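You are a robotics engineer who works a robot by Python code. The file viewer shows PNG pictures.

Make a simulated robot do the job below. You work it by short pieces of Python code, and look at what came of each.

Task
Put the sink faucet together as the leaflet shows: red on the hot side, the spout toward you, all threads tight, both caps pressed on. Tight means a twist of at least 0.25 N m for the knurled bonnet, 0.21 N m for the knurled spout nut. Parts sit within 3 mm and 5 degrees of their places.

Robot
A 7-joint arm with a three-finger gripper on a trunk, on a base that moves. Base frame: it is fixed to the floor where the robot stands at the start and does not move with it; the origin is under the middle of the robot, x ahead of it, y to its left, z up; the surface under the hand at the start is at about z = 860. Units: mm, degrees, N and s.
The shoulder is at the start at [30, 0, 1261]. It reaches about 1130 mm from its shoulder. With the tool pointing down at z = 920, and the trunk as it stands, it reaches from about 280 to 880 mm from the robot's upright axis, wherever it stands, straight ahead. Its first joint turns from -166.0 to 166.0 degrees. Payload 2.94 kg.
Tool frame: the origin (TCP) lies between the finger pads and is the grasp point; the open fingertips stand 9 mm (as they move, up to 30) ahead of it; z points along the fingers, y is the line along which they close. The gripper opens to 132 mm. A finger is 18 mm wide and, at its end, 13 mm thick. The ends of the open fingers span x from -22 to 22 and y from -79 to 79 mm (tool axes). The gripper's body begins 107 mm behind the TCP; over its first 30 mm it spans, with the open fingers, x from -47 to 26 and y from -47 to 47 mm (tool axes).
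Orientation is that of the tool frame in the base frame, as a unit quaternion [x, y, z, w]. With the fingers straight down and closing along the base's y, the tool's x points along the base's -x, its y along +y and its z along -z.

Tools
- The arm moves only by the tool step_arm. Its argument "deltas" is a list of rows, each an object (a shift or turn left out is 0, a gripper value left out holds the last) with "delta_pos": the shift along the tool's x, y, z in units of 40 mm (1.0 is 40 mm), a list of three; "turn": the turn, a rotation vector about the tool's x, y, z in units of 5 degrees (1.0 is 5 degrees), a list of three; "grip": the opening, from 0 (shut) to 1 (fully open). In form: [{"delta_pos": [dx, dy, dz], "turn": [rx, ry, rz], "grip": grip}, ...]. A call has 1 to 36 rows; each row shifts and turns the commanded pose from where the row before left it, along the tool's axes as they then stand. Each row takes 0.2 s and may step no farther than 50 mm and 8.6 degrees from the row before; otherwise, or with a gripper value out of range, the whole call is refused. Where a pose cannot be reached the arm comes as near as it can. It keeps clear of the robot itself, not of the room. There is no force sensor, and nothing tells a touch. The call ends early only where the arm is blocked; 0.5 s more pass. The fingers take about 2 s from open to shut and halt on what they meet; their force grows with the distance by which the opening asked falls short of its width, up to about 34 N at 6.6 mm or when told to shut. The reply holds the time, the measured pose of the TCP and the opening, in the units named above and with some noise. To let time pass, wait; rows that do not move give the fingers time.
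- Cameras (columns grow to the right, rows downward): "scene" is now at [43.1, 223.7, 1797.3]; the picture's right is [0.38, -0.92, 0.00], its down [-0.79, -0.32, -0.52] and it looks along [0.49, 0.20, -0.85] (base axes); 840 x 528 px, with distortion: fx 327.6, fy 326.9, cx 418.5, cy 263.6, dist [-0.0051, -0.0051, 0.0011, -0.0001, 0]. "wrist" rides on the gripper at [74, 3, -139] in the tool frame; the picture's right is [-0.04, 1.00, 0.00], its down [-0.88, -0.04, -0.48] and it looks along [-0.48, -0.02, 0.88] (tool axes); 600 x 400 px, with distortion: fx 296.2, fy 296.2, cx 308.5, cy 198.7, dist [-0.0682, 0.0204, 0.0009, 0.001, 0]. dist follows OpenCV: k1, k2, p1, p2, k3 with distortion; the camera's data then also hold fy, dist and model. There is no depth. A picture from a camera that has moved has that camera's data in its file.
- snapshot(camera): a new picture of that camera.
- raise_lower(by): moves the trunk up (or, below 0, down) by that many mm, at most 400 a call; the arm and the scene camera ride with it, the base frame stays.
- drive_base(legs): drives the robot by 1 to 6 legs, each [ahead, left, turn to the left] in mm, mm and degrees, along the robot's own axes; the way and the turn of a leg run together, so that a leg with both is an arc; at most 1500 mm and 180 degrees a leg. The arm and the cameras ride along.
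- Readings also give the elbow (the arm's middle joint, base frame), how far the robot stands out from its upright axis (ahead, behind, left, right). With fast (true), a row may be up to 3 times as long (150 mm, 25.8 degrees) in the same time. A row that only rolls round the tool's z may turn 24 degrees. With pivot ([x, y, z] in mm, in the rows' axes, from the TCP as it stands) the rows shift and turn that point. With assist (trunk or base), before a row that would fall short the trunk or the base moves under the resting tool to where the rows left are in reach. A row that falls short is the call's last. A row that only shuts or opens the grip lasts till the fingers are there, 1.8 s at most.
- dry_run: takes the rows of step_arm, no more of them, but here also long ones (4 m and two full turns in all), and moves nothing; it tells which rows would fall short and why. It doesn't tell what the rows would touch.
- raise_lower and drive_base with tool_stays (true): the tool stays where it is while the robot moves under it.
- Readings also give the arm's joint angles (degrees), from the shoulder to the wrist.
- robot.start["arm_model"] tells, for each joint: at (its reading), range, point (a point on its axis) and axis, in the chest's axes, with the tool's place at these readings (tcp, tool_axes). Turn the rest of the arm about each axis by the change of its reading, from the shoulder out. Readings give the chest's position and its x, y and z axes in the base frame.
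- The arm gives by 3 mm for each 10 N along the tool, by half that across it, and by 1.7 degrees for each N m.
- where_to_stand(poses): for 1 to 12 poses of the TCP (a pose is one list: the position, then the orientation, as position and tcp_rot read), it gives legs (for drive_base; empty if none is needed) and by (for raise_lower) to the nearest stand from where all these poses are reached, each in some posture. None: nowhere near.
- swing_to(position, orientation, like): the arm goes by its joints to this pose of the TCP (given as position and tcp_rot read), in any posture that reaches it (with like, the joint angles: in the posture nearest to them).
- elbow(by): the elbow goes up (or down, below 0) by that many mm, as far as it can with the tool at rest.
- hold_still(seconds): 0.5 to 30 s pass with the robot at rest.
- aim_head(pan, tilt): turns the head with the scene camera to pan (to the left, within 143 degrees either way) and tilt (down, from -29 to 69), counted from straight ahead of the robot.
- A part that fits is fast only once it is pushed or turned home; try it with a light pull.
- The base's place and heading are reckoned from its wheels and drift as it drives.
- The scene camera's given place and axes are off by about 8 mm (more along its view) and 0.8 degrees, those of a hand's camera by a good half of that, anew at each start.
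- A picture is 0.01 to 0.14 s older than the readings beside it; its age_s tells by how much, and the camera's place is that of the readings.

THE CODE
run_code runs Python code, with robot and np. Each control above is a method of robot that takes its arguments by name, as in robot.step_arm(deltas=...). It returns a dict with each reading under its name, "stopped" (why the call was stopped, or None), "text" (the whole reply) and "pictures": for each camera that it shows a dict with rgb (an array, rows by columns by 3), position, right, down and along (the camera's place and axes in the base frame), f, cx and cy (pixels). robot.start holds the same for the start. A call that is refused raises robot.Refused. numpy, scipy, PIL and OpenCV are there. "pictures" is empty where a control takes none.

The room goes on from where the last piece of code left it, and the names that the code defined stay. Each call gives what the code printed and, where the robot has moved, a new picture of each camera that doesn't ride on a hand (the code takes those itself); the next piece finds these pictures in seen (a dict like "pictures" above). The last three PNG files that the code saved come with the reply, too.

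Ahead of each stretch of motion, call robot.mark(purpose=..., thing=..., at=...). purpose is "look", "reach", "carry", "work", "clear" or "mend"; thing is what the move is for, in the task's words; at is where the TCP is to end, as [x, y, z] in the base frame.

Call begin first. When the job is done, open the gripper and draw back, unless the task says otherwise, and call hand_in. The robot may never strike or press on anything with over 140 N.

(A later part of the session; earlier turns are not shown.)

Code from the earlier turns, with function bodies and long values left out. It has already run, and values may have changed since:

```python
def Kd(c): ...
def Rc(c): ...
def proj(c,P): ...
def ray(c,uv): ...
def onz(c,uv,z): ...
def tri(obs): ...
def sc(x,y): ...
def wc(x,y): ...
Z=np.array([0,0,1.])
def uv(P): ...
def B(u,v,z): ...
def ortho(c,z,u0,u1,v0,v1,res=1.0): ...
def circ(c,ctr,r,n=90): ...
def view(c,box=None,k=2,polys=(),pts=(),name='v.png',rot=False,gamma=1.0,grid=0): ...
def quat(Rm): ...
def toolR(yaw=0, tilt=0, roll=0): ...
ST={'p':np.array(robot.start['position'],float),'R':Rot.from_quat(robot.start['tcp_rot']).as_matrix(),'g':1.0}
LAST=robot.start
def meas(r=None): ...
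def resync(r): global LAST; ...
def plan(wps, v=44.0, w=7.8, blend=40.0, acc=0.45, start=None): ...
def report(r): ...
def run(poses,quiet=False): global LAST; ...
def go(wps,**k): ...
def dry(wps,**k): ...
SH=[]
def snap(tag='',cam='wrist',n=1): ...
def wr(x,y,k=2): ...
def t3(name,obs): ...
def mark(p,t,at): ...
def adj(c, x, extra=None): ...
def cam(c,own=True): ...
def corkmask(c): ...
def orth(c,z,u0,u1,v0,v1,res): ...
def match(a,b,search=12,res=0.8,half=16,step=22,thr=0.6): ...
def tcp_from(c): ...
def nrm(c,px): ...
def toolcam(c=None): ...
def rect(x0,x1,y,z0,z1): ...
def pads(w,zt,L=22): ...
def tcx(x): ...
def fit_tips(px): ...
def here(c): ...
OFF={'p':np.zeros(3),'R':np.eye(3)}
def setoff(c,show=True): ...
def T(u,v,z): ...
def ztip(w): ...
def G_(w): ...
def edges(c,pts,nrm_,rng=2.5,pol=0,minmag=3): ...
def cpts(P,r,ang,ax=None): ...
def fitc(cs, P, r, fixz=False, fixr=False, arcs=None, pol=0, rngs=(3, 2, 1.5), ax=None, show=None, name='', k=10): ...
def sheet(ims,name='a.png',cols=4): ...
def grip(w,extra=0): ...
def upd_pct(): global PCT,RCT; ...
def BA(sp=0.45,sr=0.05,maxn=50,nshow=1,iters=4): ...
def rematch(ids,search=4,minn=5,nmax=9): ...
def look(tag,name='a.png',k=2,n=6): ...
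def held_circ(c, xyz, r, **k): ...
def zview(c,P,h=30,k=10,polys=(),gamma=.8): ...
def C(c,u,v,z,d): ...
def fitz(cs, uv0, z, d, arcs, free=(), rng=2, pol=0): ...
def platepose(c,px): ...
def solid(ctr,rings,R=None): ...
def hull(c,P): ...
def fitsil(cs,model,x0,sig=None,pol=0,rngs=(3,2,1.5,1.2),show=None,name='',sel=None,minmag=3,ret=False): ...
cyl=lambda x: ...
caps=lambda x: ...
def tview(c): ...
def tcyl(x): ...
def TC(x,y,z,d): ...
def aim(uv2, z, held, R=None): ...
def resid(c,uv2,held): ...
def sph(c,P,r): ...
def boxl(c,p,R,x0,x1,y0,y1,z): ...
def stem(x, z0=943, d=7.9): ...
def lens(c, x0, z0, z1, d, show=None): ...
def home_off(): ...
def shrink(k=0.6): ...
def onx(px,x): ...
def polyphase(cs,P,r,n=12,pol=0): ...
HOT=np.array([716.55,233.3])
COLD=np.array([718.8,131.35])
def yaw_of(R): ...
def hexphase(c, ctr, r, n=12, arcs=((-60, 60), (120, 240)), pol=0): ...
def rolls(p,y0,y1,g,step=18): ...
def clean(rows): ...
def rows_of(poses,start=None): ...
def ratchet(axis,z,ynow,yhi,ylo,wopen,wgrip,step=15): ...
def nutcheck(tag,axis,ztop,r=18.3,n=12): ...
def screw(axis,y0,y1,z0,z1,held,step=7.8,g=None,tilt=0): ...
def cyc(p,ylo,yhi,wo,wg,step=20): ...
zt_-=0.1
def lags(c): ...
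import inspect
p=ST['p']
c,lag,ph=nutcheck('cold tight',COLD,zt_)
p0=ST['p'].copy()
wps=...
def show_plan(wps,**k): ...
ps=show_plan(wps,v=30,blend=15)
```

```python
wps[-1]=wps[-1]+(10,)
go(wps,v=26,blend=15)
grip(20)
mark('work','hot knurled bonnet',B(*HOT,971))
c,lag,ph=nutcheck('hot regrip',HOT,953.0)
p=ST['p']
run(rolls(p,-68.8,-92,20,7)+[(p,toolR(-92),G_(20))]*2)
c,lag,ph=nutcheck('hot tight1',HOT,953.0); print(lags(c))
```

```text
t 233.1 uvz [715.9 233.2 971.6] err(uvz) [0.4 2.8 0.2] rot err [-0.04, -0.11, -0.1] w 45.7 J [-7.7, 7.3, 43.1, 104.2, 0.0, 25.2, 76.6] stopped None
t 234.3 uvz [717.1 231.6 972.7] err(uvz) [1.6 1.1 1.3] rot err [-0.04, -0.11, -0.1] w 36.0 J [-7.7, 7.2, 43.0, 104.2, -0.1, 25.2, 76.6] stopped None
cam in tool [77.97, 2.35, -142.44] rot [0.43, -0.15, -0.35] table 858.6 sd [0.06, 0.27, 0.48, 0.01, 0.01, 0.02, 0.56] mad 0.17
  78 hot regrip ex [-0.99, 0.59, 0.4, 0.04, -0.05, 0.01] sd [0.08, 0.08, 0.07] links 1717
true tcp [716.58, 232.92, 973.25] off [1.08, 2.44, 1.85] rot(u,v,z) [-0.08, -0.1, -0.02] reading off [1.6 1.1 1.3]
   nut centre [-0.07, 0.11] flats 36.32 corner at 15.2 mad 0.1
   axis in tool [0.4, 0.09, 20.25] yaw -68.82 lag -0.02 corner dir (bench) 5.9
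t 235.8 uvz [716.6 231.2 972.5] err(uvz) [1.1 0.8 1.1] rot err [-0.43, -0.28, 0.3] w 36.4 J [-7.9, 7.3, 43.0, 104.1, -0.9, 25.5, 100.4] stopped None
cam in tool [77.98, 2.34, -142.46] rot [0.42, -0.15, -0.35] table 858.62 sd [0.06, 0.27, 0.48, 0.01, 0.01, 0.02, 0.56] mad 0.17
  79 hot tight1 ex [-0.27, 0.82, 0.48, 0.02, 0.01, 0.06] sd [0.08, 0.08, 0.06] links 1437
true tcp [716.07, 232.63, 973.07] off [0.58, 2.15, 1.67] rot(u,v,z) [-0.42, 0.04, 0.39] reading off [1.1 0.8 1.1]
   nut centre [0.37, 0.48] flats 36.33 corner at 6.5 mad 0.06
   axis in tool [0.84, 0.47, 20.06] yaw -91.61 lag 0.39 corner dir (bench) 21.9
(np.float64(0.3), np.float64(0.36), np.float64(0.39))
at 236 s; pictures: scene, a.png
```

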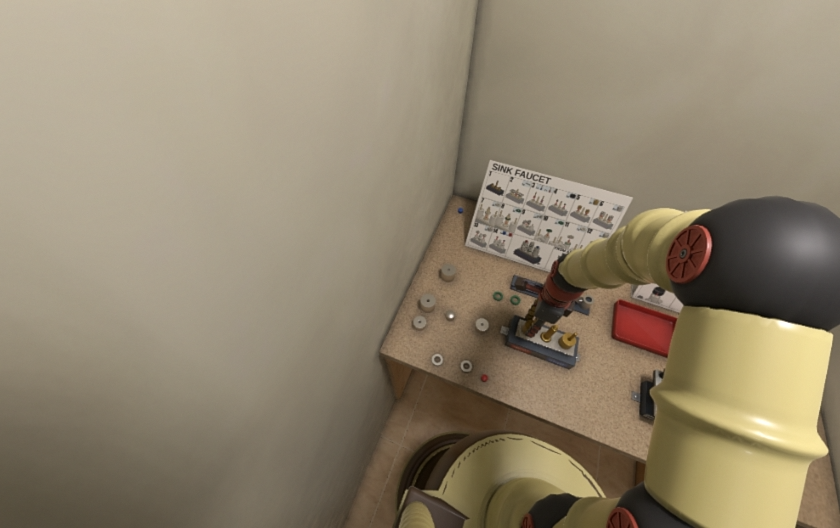

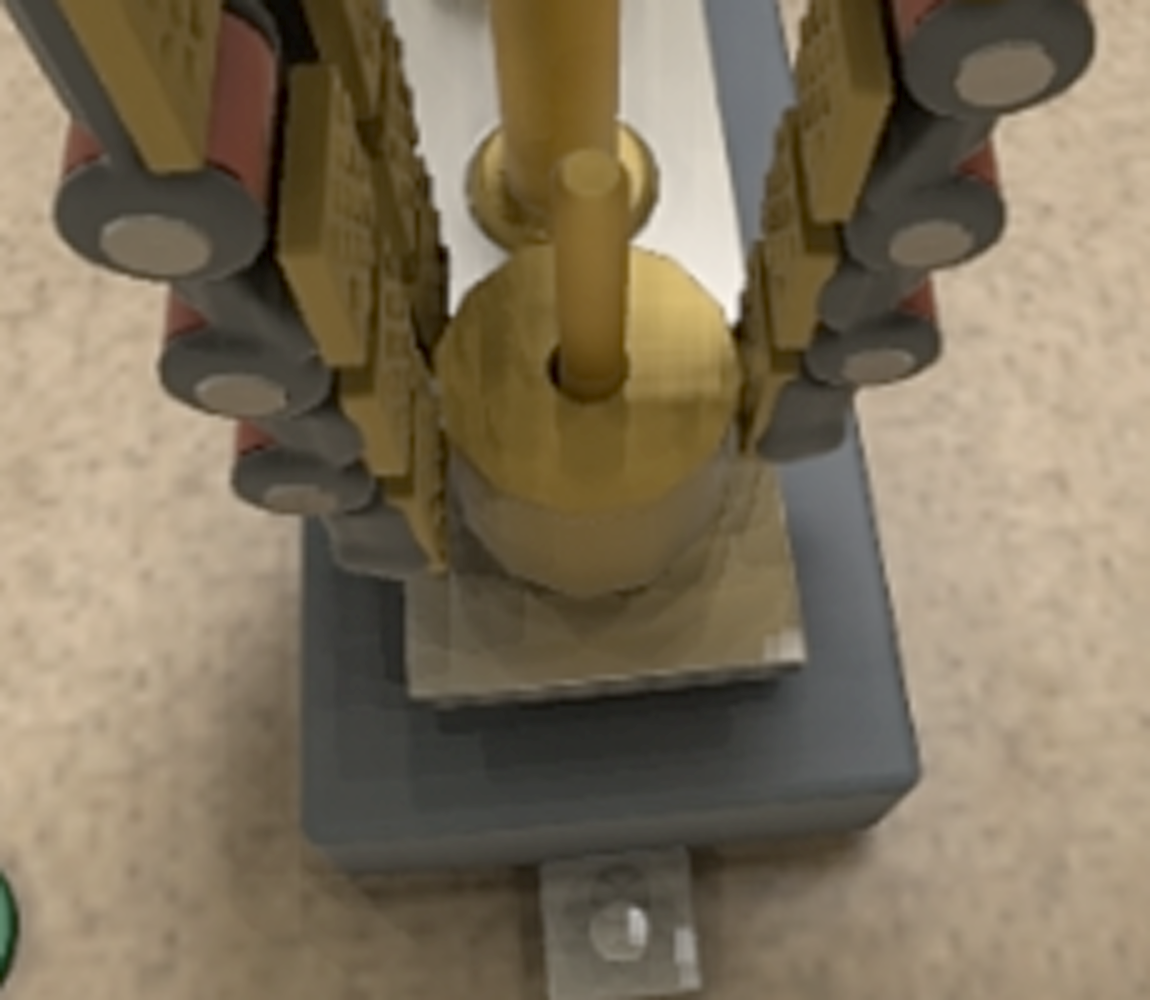

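```python
run(rolls(p,-92,-113,20,7)+[(p,toolR(-113),G_(20))]*2)
c,lag,ph=nutcheck('hot tight2',HOT,953.0); print(lags(c))
```

```text
t 237.1 uvz [717.2 233.8 973.1] err(uvz) [1.7 3.4 1.7] rot err [0.09, -0.07, 0.22] w 36.2 J [-7.6, 7.3, 43.1, 104.1, 0.3, 25.2, 120.2] stopped None
cam in tool [77.98, 2.34, -142.47] rot [0.42, -0.15, -0.35] table 858.64 sd [0.06, 0.27, 0.48, 0.01, 0.01, 0.02, 0.56] mad 0.17
  80 hot tight2 ex [-0.11, -0.56, -0.84, 0.0, 0.02, 0.07] sd [0.09, 0.08, 0.06] links 1643
true tcp [716.76, 233.95, 972.66] off [1.27, 3.47, 1.26] rot(u,v,z) [0.08, -0.05, 0.23] reading off [1.7 3.4 1.7]
   nut centre [-1.0, 0.38] flats 36.21 corner at 17.5 mad 0.13
   axis in tool [-0.71, 0.05, 19.66] yaw -112.77 lag 0.23 corner dir (bench) 19.8
(np.float64(0.22), np.float64(0.11), np.float64(0.23))
at 237 s; pictures: scene, a.png
```

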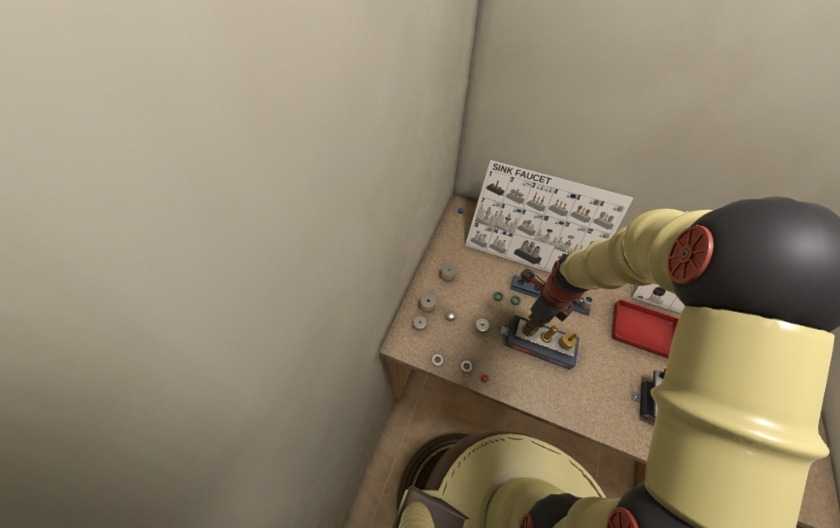

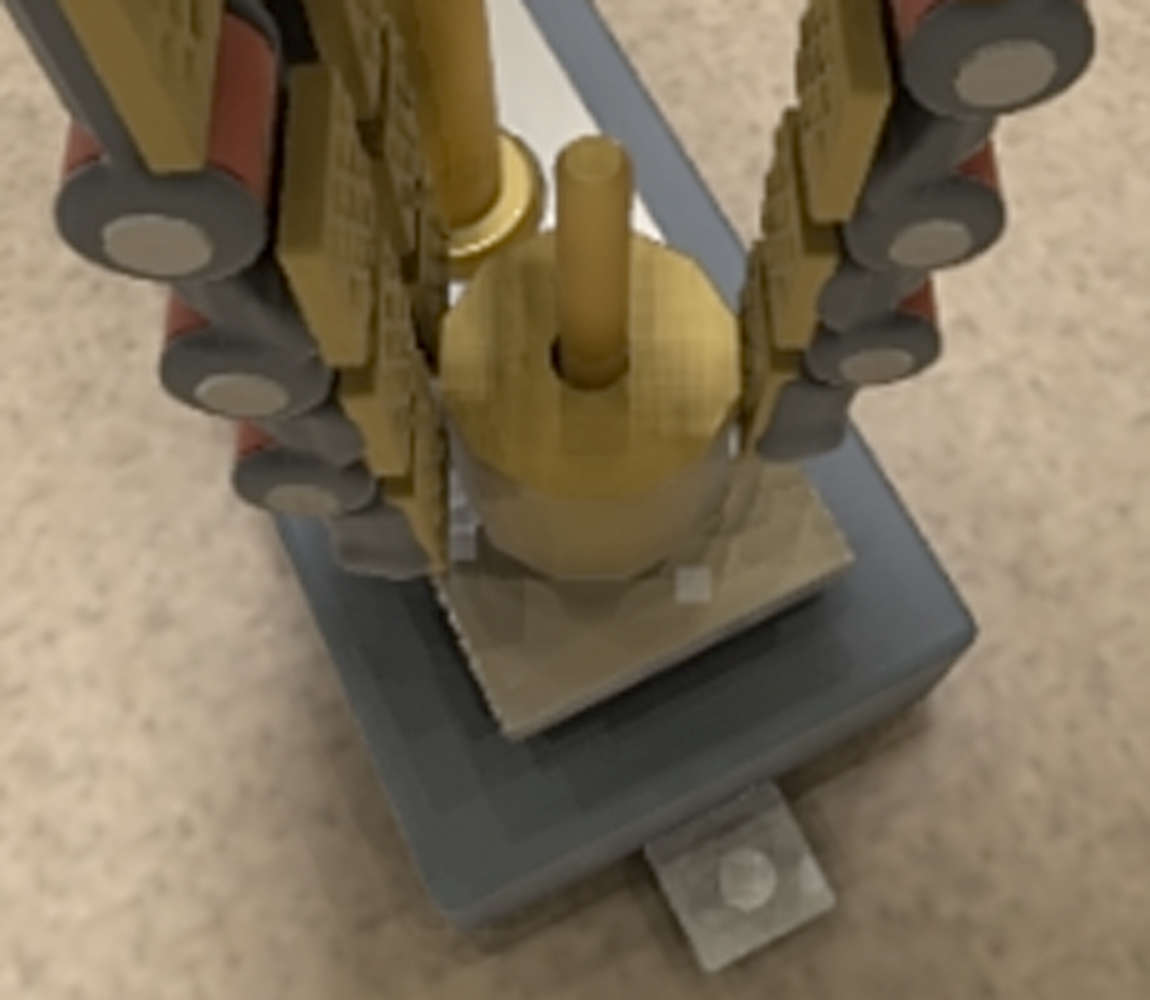

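```python
mark('clear','hot knurled bonnet',B(*HOT,1040))
grip(45)
c=look('hot released',name=None); print(lags(c))
c_=cam(c); print(polyphase([c_],B(*HOT,953),18.3))
# which stored views show the sleeves?
def vis(P,m=25):
    out=[]
    for c in SH:
        if c['cam']!='wrist': continue
        try: cc=cam(c)
        except Exception as e: continue
        d=(P-cc['position'])@cc['along']
        if d<50: continue
        xn=(P-cc['position'])@cc['right']/d; yn=(P-cc['position'])@cc['down']/d
        if abs(xn)>1.1 or abs(yn)>0.75: continue
        q=proj(cc,P)
        if m<q[0]<600-m and m<q[1]<400-m: out.append((c['id'],int(np.linalg.norm(P-cc['position'])),int(q[0]),int(q[1])))
    return out
for n,P in dict(s1=B(828,511,885),s2=B(702,531,885),k1=B(713,368,875),k2=B(631,528,875),nut=B(703,457,870)).items(): print(n,vis(P))
```

```text
t 238.2 uvz [715.3 233.3 972.1] err(uvz) [-0.2  2.8  0.7] rot err [-0.07, -0.09, 0.06] w 44.4 J [-7.6, 7.3, 43.2, 104.1, 0.2, 25.1, 120.5] stopped None
cam in tool [77.97, 2.35, -142.47] rot [0.42, -0.15, -0.35] table 858.64 sd [0.06, 0.27, 0.48, 0.01, 0.01, 0.02, 0.56] mad 0.17
  81 hot released ex [0.4, -0.43, -0.56, 0.06, 0.06, 0.01] sd [0.09, 0.07, 0.06] links 1759
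true tcp [715.62, 232.82, 971.69] off [0.12, 2.34, 0.29] rot(u,v,z) [0.01, 0.02, -0.01] reading off [-0.2  2.8  0.7]
(np.float64(0.06), np.float64(-0.1), np.float64(-0.01))
  corner at 18.7 amp 0.28 r 18.35
18.68195846548828
s1 [(5, 481, 561, 135), (27, 462, 530, 210), (28, 441, 548, 221), (29, 431, 556, 229), (37, 442, 88, 232), (38, 428, 75, 244), (39, 417, 62, 256), (40, 411, 55, 262), (41, 411, 55, 262), (42, 438, 406, 355)]
s2 [(37, 459, 168, 294), (38, 445, 161, 307), (39, 434, 154, 321), (40, 428, 149, 328), (41, 428, 149, 328), (42, 424, 503, 312)]
k1 [(5, 390, 434, 74), (27, 362, 432, 118), (28, 335, 445, 122), (29, 321, 449, 127), (30, 287, 470, 139), (33, 386, 539, 121), (34, 376, 550, 124), (37, 357, 234, 211), (38, 338, 229, 222), (39, 322, 224, 234), (40, 314, 221, 239), (41, 314, 221, 239), (42, 312, 410, 232), (45, 261, 173, 25), (46, 261, 172, 26), (47, 261, 173, 26), (48, 260, 172, 27), (49, 261, 172, 26), (50, 261, 173, 26), (51, 261, 173, 27), (52, 261, 173, 27), (53, 260, 173, 26), (54, 261, 175, 27)]
k2 [(37, 478, 214, 312), (38, 464, 209, 326), (39, 454, 205, 340), (40, 448, 202, 346), (41, 448, 202, 346), (42, 426, 554, 270)]
nut [(5, 430, 509, 41), (27, 406, 510, 107), (28, 381, 529, 111), (29, 369, 538, 115), (30, 339, 570, 126), (37, 416, 200, 256), (38, 399, 194, 268), (39, 387, 188, 281), (40, 379, 185, 287), (41, 379, 185, 287), (42, 375, 463, 270)]
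at 238 s; pictures: scene
```

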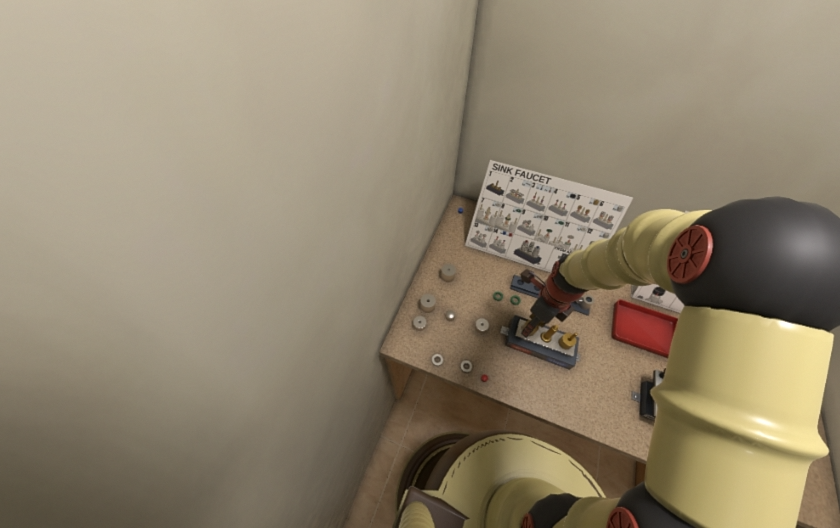

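```python
TZ=858.6
sh=[]
cs=lambda ids:[cam(SH[i]) for i in ids]
S1=fitsil(cs([5,27,37,42]),cyl,[828,511,TZ,908,44],sig=[50,50,.01,50,50],rngs=(6,4,3,2,1.5),show=sh,name='sleeve1')
S2=fitsil(cs([37,39,42]),cyl,[702,531,TZ,908,44],sig=[50,50,.01,50,50],rngs=(6,4,3,2,1.5),show=sh,name='sleeve2')
sheet(sh,'a.png')
sh=[]
K1=fitsil(cs([30,33,42,45]),cyl,[713,368,TZ,885,38],sig=[50,50,.01,50,50],rngs=(6,4,3,2,1.5),show=sh,name='knob1')
K2=fitsil(cs([37,42]),cyl,[631,528,TZ,885,38],sig=[50,50,.01,50,50],rngs=(6,4,3,2,1.5),show=sh,name='knob2')
for i in (30,42): sh.append(zview(cam(SH[i]),B(703,457,870),25,8))
sheet(sh,'b.png')
view(SH[42],k=2,name='c.png',rot=True);
```

```text
sleeve1 [826.12, 512.64, 858.6, 900.65, 45.46] n 550 mad 0.14
sleeve2 [698.32, 532.06, 858.6, 900.59, 45.53] n 437 mad 0.14
knob1 [714.73, 368.22, 858.6, 883.67, 38.89] n 250 mad 0.64
knob2 [629.92, 533.25, 858.6, 883.73, 39.83] n 190 mad 0.19
at 238 s; pictures: a.png, b.png, c.png
```

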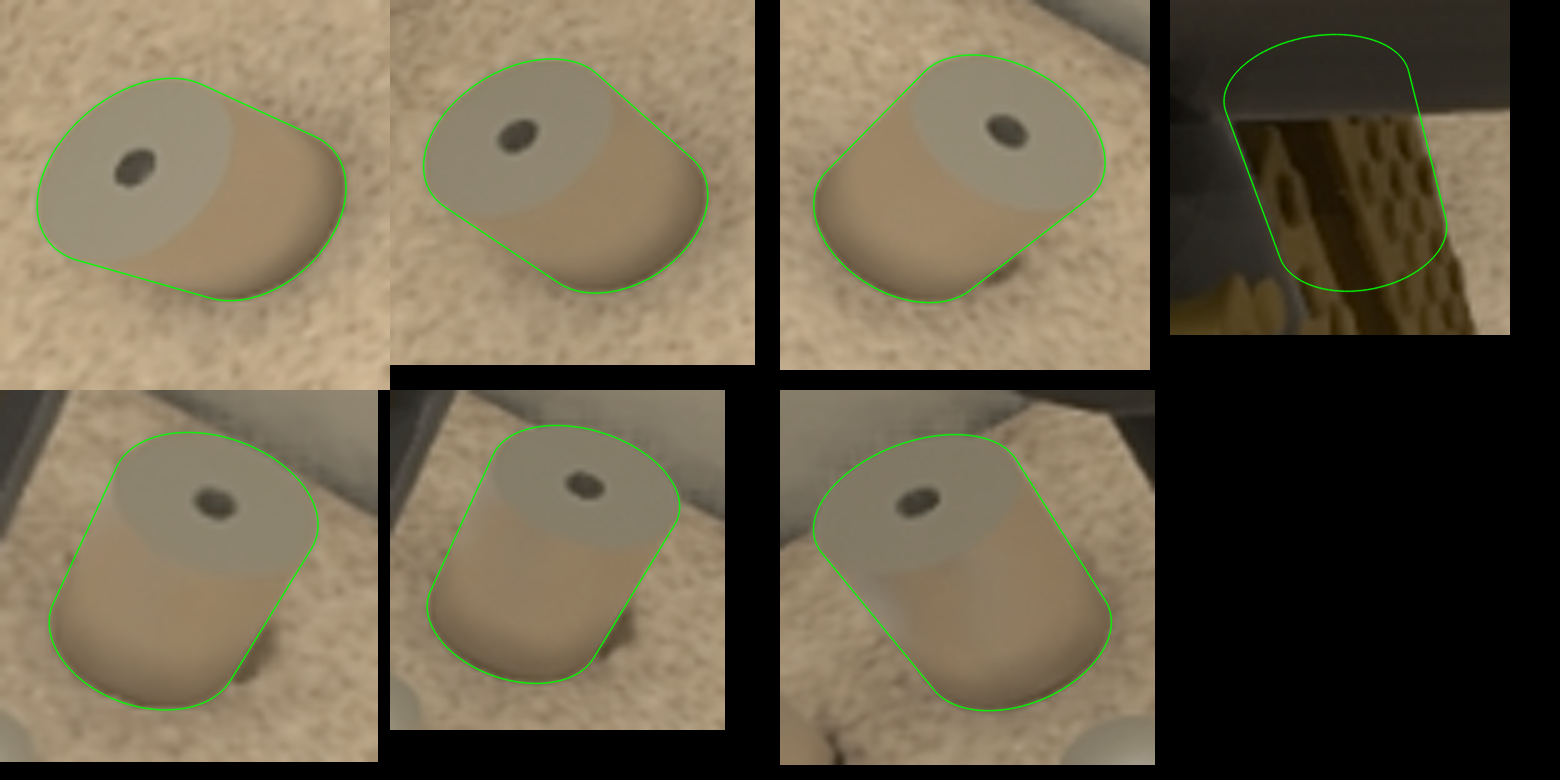

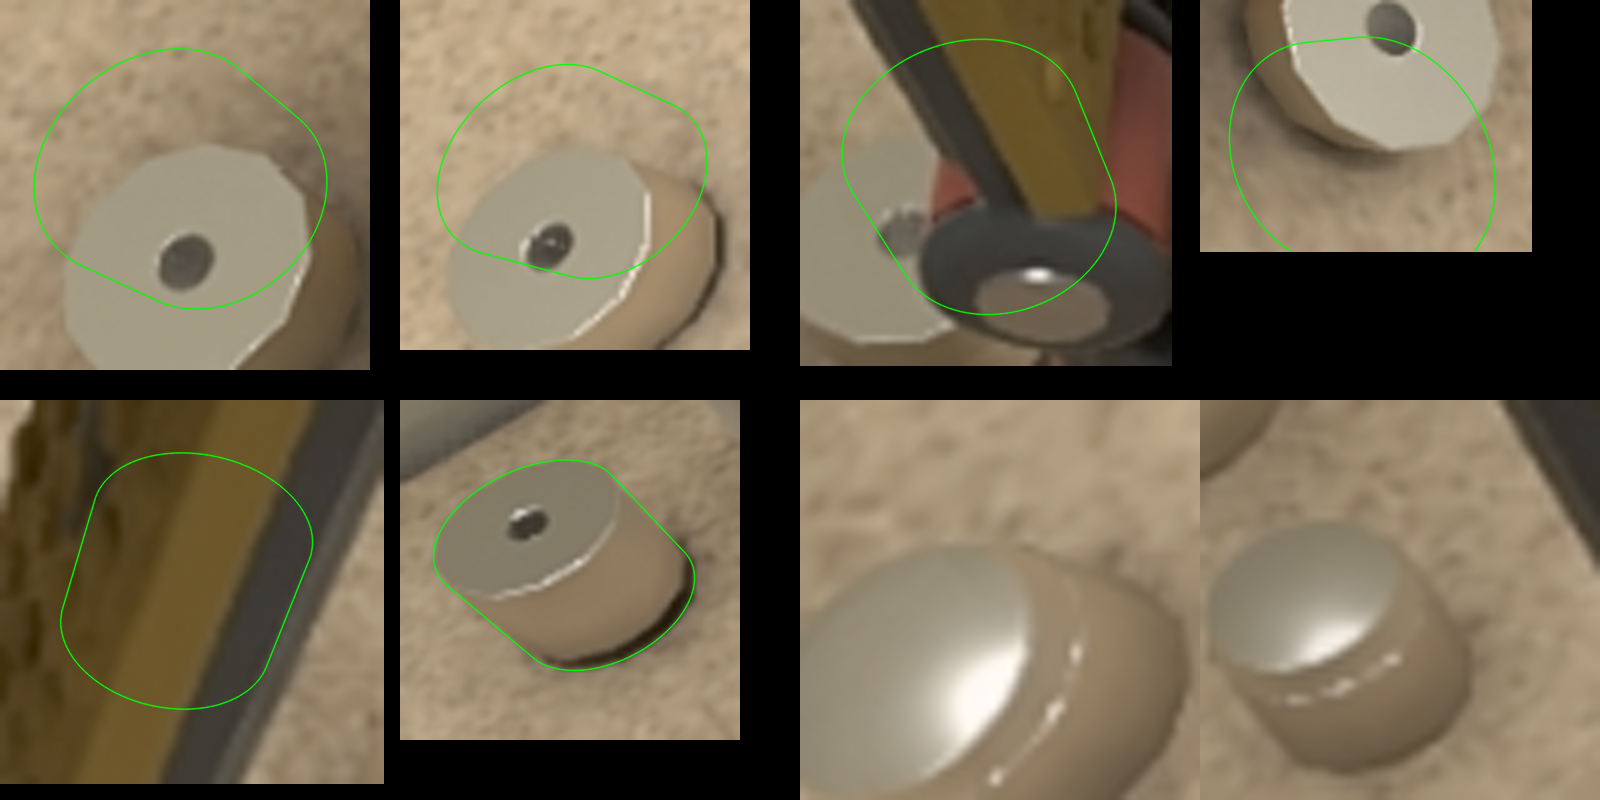

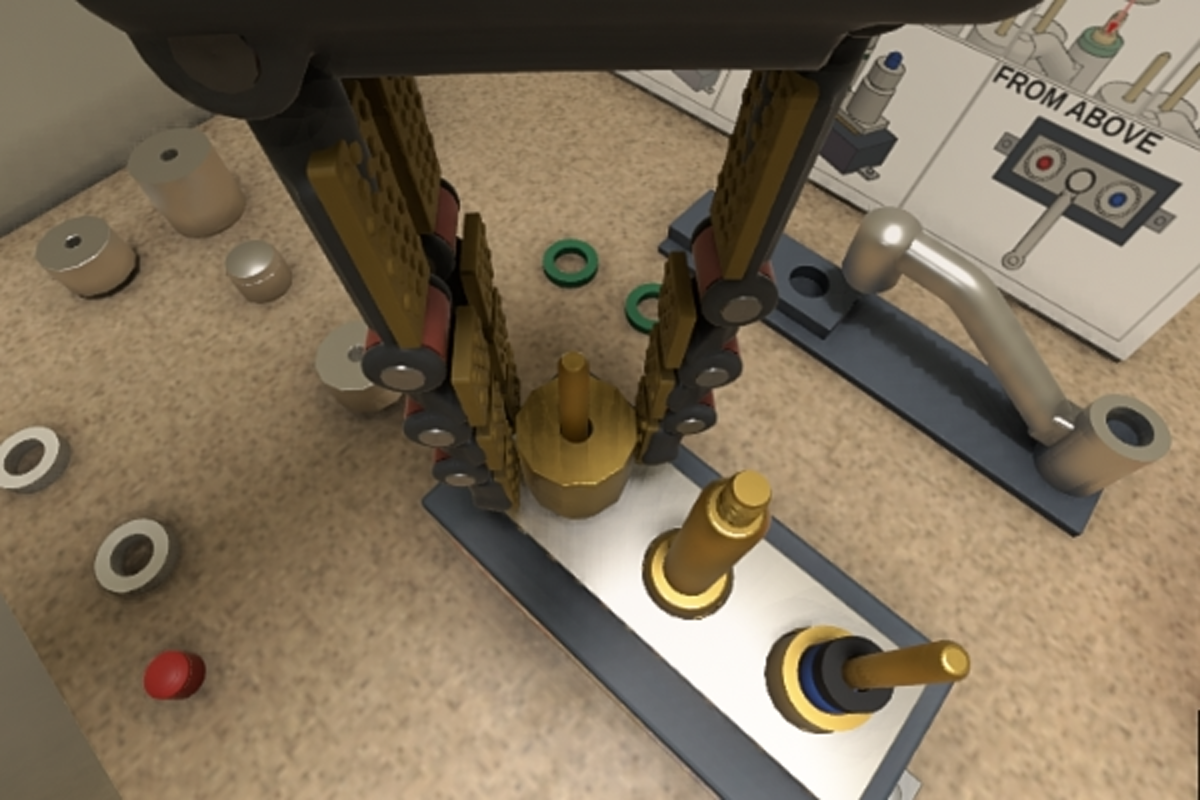

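```python
sh=[]
fitc(cs([5,27,37]),B(S1[0],S1[1],900.6),4.6,show=sh,name='hole1',pol=1)
fitc(cs([37,42]),B(S2[0],S2[1],900.6),4.6,show=sh,name='hole2',pol=1,fixz=True)
sheet(sh,'a.png',5)
sh=[]
for n,A in (('hot',HOT),('cold',COLD)):
    print(n,[v for v in vis(B(*A,995),8) if v[0]>=60])
    for i in range(76,82):
        sh.append(zview(cam(SH[i]),B(*A,985),22,6,[hull(cam(SH[i]),stem([A[0],A[1],995,A[0],A[1]],953))]) if i in [v[0] for v in vis(B(*A,990),8)] else np.zeros((10,10,3),np.uint8))
sheet(sh,'b.png',6)
```

```text
hole1 uvz [826.23, 512.96, 900.4] dia 9.44 n 218 mad 0.08
hole2 uvz [698.31, 531.92, 900.6] dia 9.31 n 146 mad 0.07
hot [(60, 187, 430, 34), (61, 165, 446, 40), (62, 144, 470, 43), (63, 136, 481, 44), (64, 162, 99, 162), (65, 164, 98, 170), (66, 164, 98, 170), (67, 164, 98, 169), (68, 163, 97, 170), (69, 141, 129, 59), (70, 164, 98, 167), (73, 133, 164, 17), (74, 133, 164, 17), (75, 136, 145, 36), (76, 136, 145, 36), (77, 149, 108, 106), (78, 143, 311, 223), (79, 143, 312, 223), (80, 143, 311, 225), (81, 141, 312, 224)]
cold [(60, 194, 311, 170), (61, 175, 310, 189), (62, 155, 310, 211), (63, 148, 311, 220), (64, 148, 310, 221), (65, 145, 310, 223), (66, 145, 310, 222), (67, 145, 310, 222), (68, 144, 310, 221), (69, 145, 310, 221), (70, 145, 310, 221), (71, 144, 311, 220), (72, 144, 311, 220), (73, 144, 311, 220), (74, 144, 311, 220), (75, 144, 311, 220), (76, 144, 311, 220), (77, 145, 311, 223), (78, 214, 263, 349), (79, 216, 325, 352), (80, 213, 381, 346), (81, 211, 383, 345)]
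at 238 s; pictures: a.png, b.png
```

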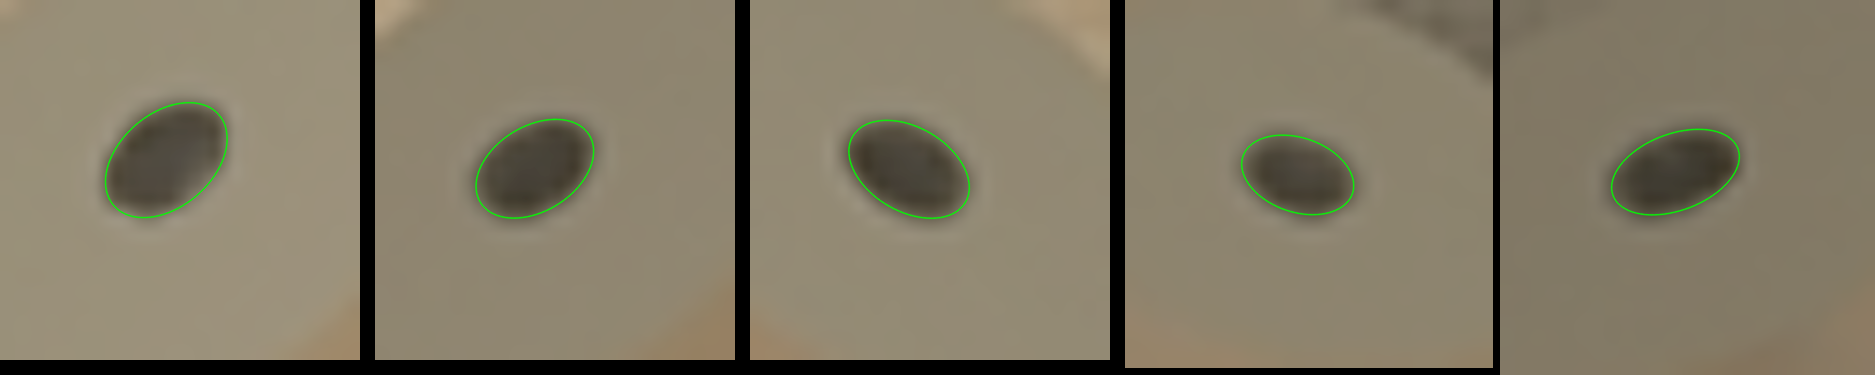

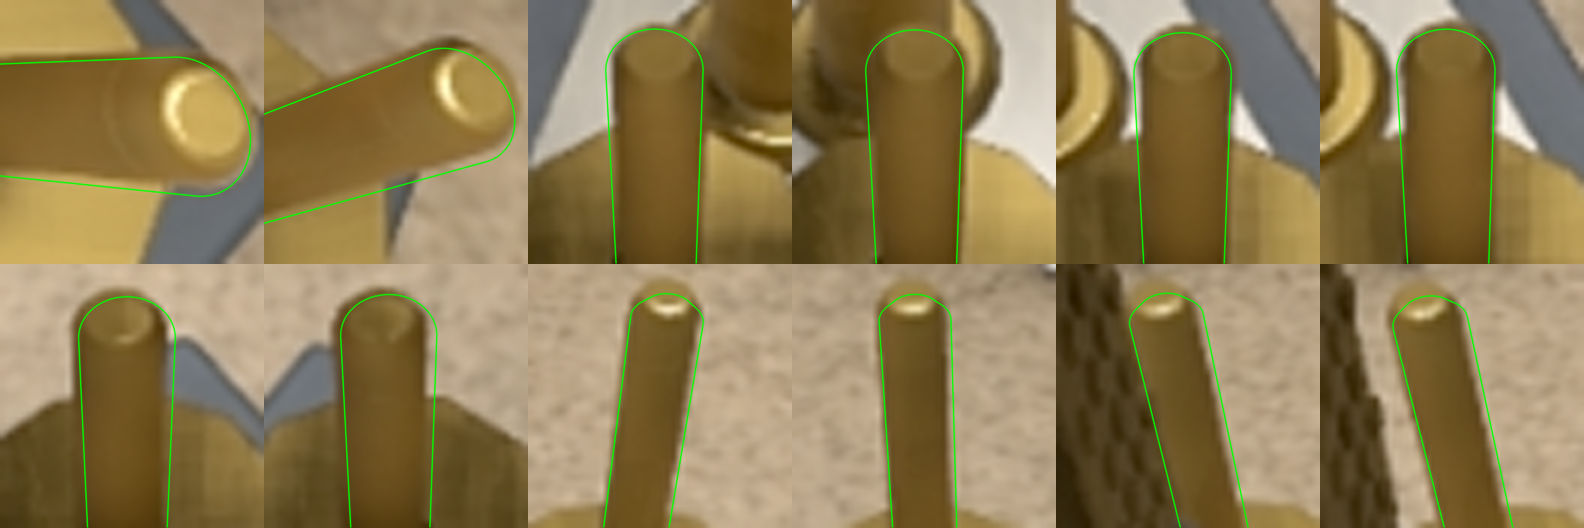

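```python
sh=[]
def stemfit(ids,A,name,zlo=975):
    cams=cs(ids)
    m=lambda x:stem([x[0],x[1],x[2],x[0],x[1]],955,x[3])
    def sel(n,p,nn):
        a=proj(cams[n],B(*A,zlo)); b=proj(cams[n],B(*A,995)); d=(b-a)/np.linalg.norm(b-a)
        return (p-a)@d>0
    return fitsil(cams,m,[A[0],A[1],995.5,7.9],sig=[5,5,5,1],rngs=(2,1.5,1.2),show=sh,name=name,sel=sel)
SHt=stemfit([70,75,76,77,78,80,81],HOT,'hot stem')
SCt=stemfit([74,76,77,78,79,81],COLD,'cold stem')
sheet(sh,'a.png',5)
print(fitc(cs([70,75,76,77]),B(SHt[0],SHt[1],SHt[2]),2.5,pol=-1,rngs=(1.5,1,1),name='hot face'))
```

```text
hot stem [716.06, 233.07, 995.76, 7.9] n 498 mad 0.14
cold stem [719.26, 130.83, 996.14, 7.81] n 399 mad 0.12
hot face uvz [715.98, 232.89, 995.6] dia 4.89 n 284 mad 0.18
(array([486.8, 574.4, 995.6]), np.float64(2.4463726745368546))
at 238 s; pictures: a.png
```

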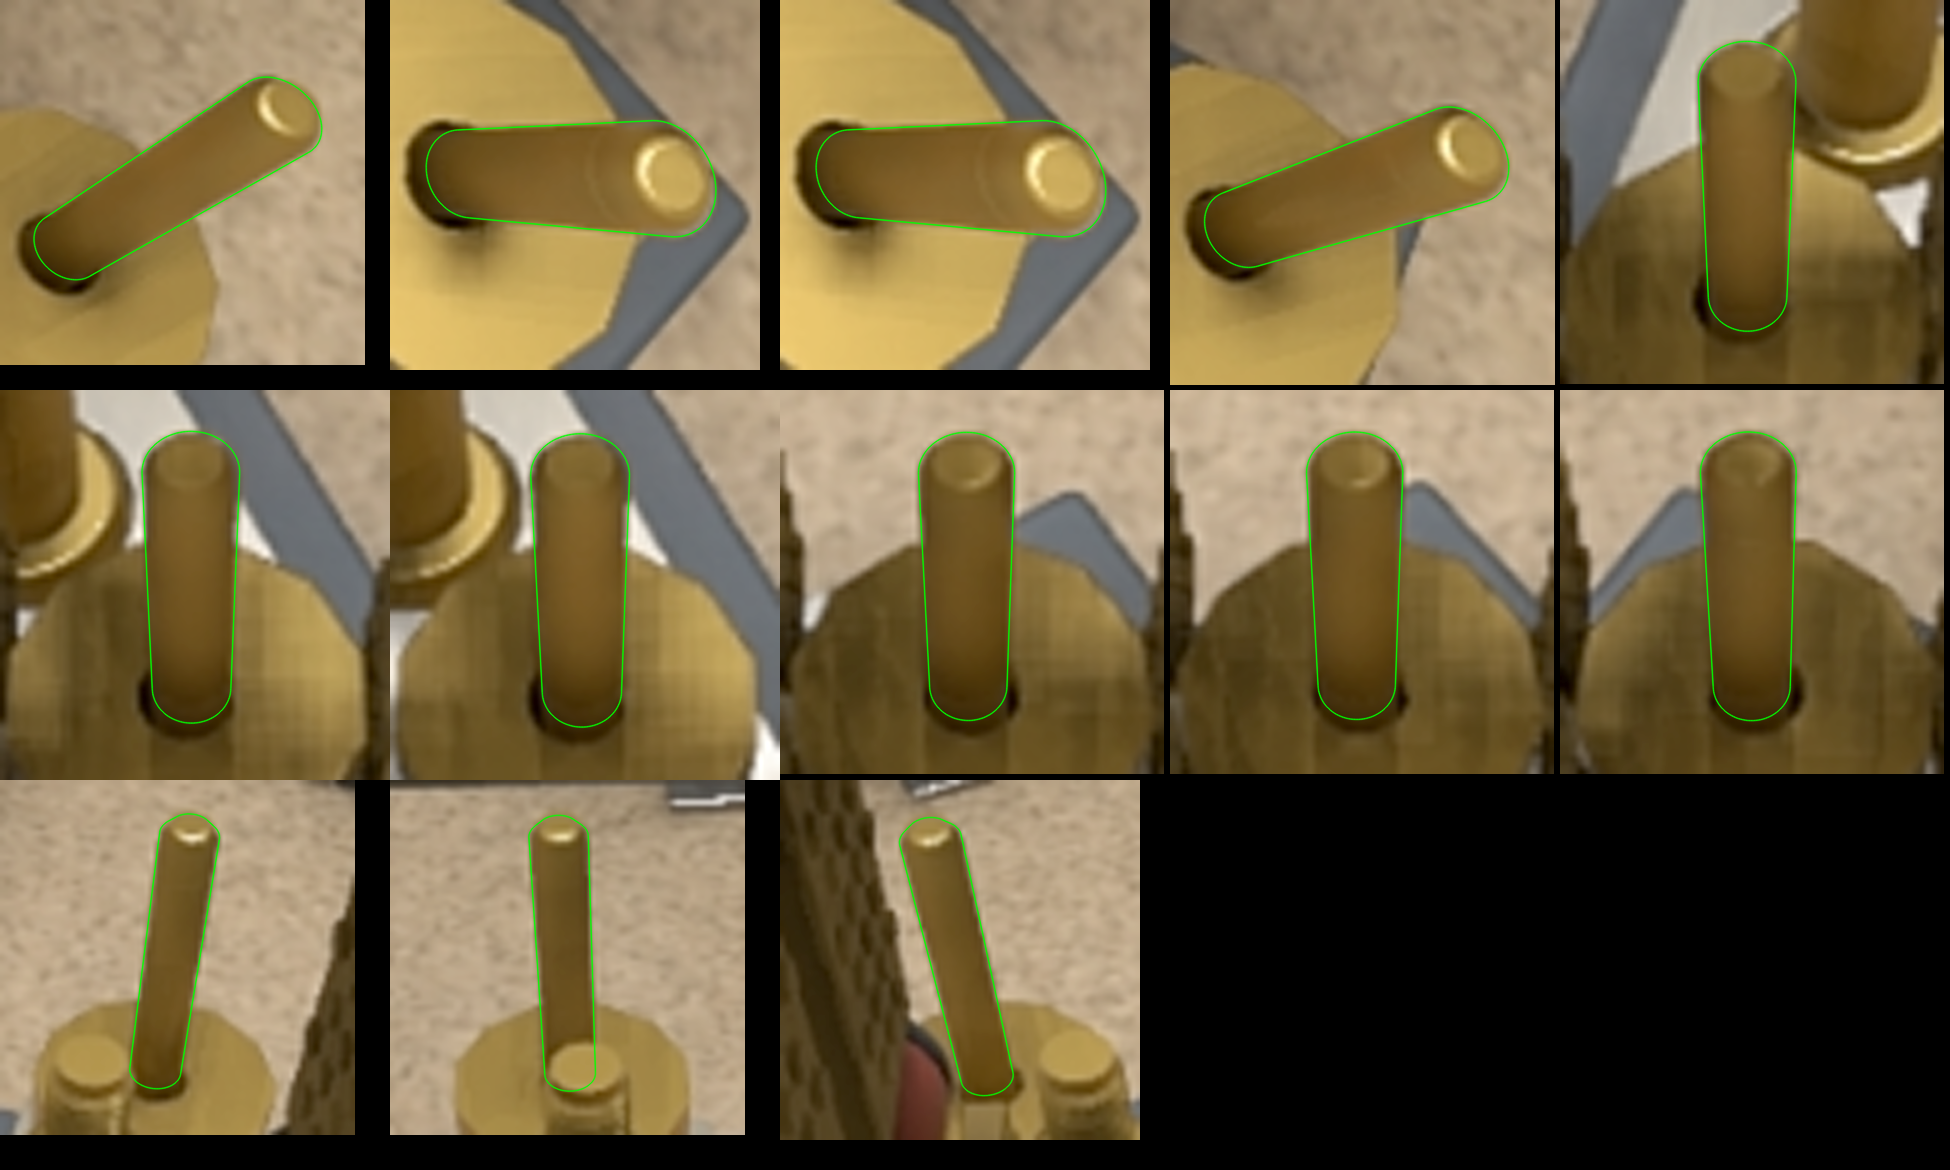

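```python
HS=np.array([716.05,233.0]); CS=np.array([719.26,130.83])
S1=np.array([826.2,512.8]); S2=np.array([698.3,532.0])
def far_off(): home_off(); OFF['p']=B(1.6,2.2,0)-B(0,0,0)
far_off()
mark('reach','sleeve',B(*S2,914.6))
R=toolR(-30)
wps=[(ST['p']+Z*26,toolR(-104),G_(48)),(T(712,300,1000),toolR(-88),G_(52)),(T(*S2,965),R,G_(60)),(T(*S2,914.6),R,G_(58),22)]
dry(wps,blend=25)
go(wps,blend=25)
c=look('at sleeve2',k=2)
resid(c,S2,(0,0.5,14));
```

```text
15 rows; every row is in reach
t 241.8 uvz [698.3 531.8 913.8] err(uvz) [ 1.6  2.  -0.8] rot err [-0.23, -0.0, -0.1] w 58.4 J [-40.1, 25.0, 39.7, 86.2, 0.2, 29.0, 70.0] stopped None
cam in tool [77.98, 2.34, -142.48] rot [0.43, -0.15, -0.36] table 858.61 sd [0.06, 0.27, 0.48, 0.01, 0.01, 0.02, 0.56] mad 0.17
  82 at sleeve2 ex [0.28, 0.26, 1.16, 0.05, 0.13, 0.05] sd [0.14, 0.14, 0.08] links 788
true tcp [698.56, 532.36, 914.71] off [1.86, 2.56, 0.11] rot(u,v,z) [-0.01, 0.23, -0.02] reading off [ 1.6  2.  -0.8]
held point at [698.75, 532.79, 900.71] miss [0.45, 0.79]
at 242 s; pictures: scene, a.png
```

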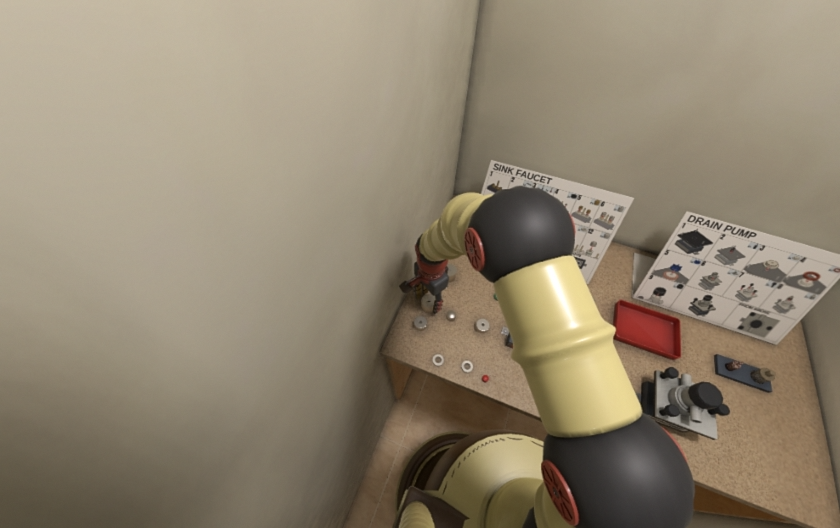

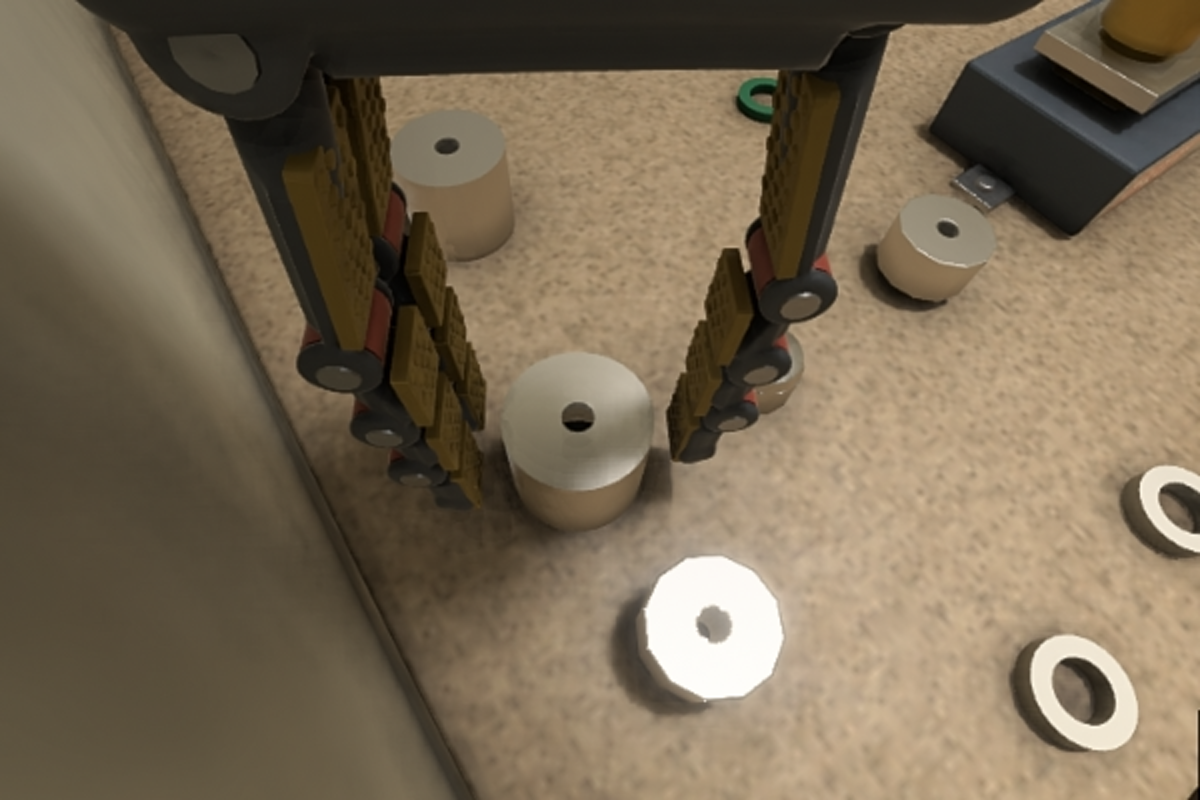

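```python
c82=c
grip(39)
c=look('sleeve2 held',name=None)
sh=[]
t,r=held_circ(c,(0,0.3,14.1),22.7,fixz=True,show=sh,name='top')
t2,r2=held_circ(c,(t[0],t[1],14.1),4.7,fixz=True,show=sh,name='hole',pol=1)
x=fitsil([tview(c)],tcyl,[t[0],t[1],14.1,56.1,45.5],sig=[5,5,.1,.1,.2],show=sh,name='sil')
sh.append(zview(cam(c82),B(630,533,884),22,9,gamma=1.5))
sh.append(zview(cam(c82),B(700,372,884),22,9))
sheet(sh,'a.png',3)
```

```text
t 243.3 uvz [698.1 531.8 914.1] err(uvz) [ 1.4  2.  -0.5] rot err [0.12, -0.11, 0.02] w 44.5 J [-40.2, 24.7, 39.8, 86.4, -0.1, 28.6, 70.4] stopped None
cam in tool [77.99, 2.34, -142.49] rot [0.43, -0.15, -0.36] table 858.59 sd [0.06, 0.27, 0.48, 0.01, 0.01, 0.02, 0.56] mad 0.17
  83 sleeve2 held ex [0.2, 0.18, 0.75, 0.02, 0.04, 0.0] sd [0.13, 0.14, 0.08] links 796
true tcp [698.32, 532.32, 914.97] off [1.62, 2.52, 0.37] rot(u,v,z) [0.08, -0.13, -0.03] reading off [ 1.4  2.  -0.5]
top uvz [698.37, 532.86, 900.87] dia 45.61 n 71 mad 0.14
   tool [0.25, 0.45, 14.1]
hole uvz [698.41, 532.76, 900.87] dia 9.73 n 74 mad 0.05
   tool [0.16, 0.39, 14.1]
sil [0.18, 0.45, 14.11, 56.09, 45.51] n 255 mad 0.13
at 243 s; pictures: scene, a.png
```

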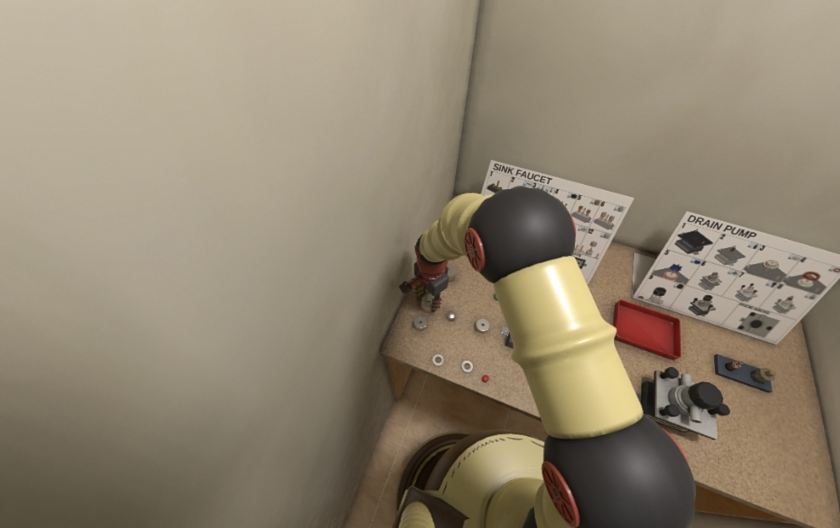

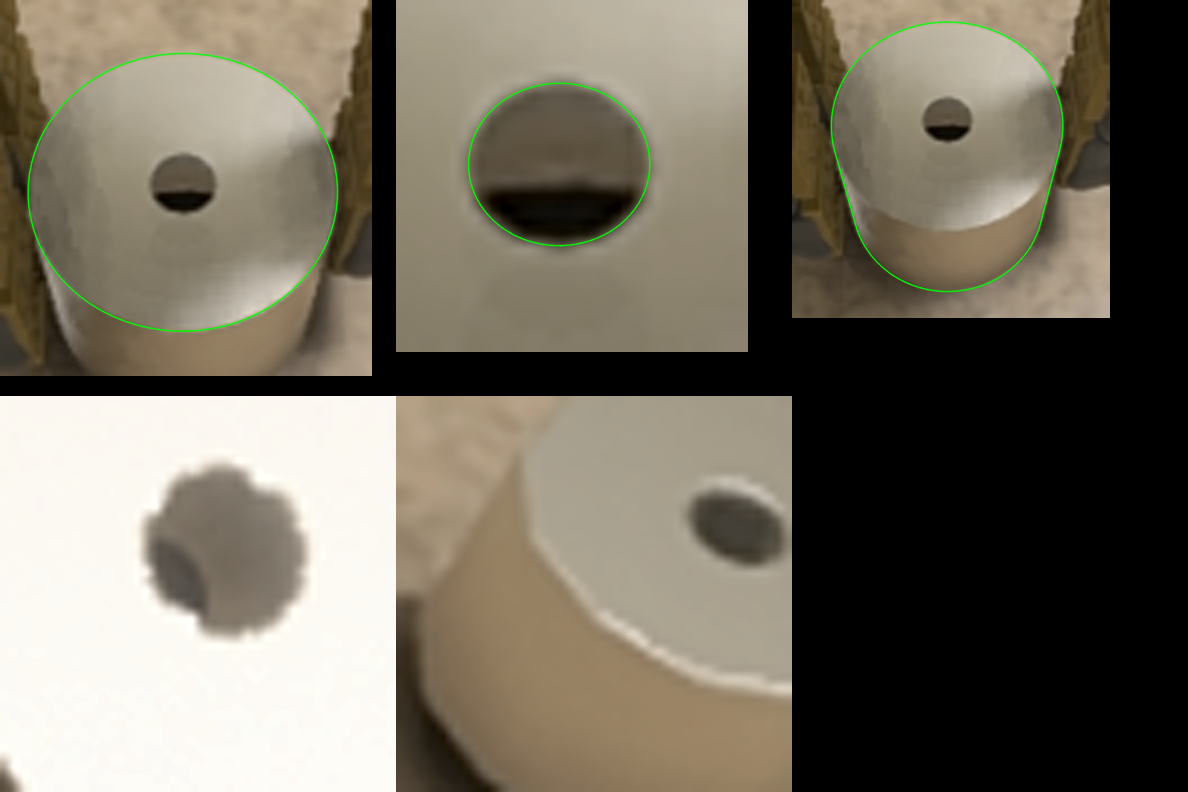

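```python
H=np.array([0.2,0.42,14.1]); home_off()
mark('carry','sleeve onto the cold side',B(*CS,971.5))
R=toolR(-68); p0=ST['p'].copy()
wps=[(p0+Z*70,toolR(-36),None),(T(712,330,1078),toolR(-52),None),(aim(CS,1075,H,R),R,None),(aim(CS,1019,H,R),R,None,24)]
ps=show_plan(wps,blend=22)
run(ps)
c=look('sleeve2 over cold',k=2)
sh=[]
t2,r2=held_circ(c,H,4.8,fixz=True,show=sh,name='hole',pol=1)
x=fitsil([tview(c)],tcyl,[H[0],H[1],14.1,56.1,45.5],sig=[5,5,.1,.1,.2],show=sh,name='sil')
resid(c,CS,t2); sheet(sh,'b.png')
```

```text
[696.7 529.8 933.6] -31.6 39.0
[696.8 528.9 971.6] -34.9 39.0
[698.9 499.1 998.8] -38.4 39.0
[ 701.7  460.9 1016.5] -41.4 39.0
[ 704.5  422.6 1034.3] -44.5 39.0
[ 707.3  384.3 1052. ] -47.5 39.0
[ 710.   346.  1069.7] -50.5 39.0
[ 712.2  305.  1078.1] -53.8 39.0
[ 713.6  262.8 1077.4] -57.2 39.0
[ 715.1  220.5 1076.8] -60.6 39.0
[ 716.6  178.3 1076.2] -64.0 39.0
[ 718.   136.6 1072.5] -67.5 39.0
[ 718.4  127.8 1050.5] -68.0 39.0
[ 718.4  127.8 1029.8] -68.0 39.0
[ 718.4  127.8 1019.4] -68.0 39.0
t 246.7 uvz [ 718.3  129.1 1020.7] err(uvz) [-0.   1.3  1.3] rot err [-0.32, -0.26, -0.28] w 44.5 J [5.5, 2.9, 40.3, 105.8, -0.5, 30.6, 63.2] stopped None
cam in tool [77.98, 2.35, -142.48] rot [0.43, -0.15, -0.36] table 858.59 sd [0.06, 0.27, 0.48, 0.01, 0.01, 0.02, 0.56] mad 0.17
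  84 sleeve2 over cold ex [0.62, 0.25, -0.13, 0.03, 0.0, 0.03] sd [0.09, 0.08, 0.07] links 1798
true tcp [719.5, 129.21, 1020.46] off [1.15, 1.38, 1.06] rot(u,v,z) [-0.37, -0.09, -0.22] reading off [-0.   1.3  1.3]
hole uvz [719.81, 129.46, 1006.36] dia 9.79 n 58 mad 0.06
   tool [0.21, 0.4, 14.1]
sil [0.0, 0.47, 14.5, 56.1, 45.56] n 259 mad 0.11
held point at [719.81, 129.46, 1006.36] miss [0.55, -1.37]
at 247 s; pictures: scene, a.png, b.png
```

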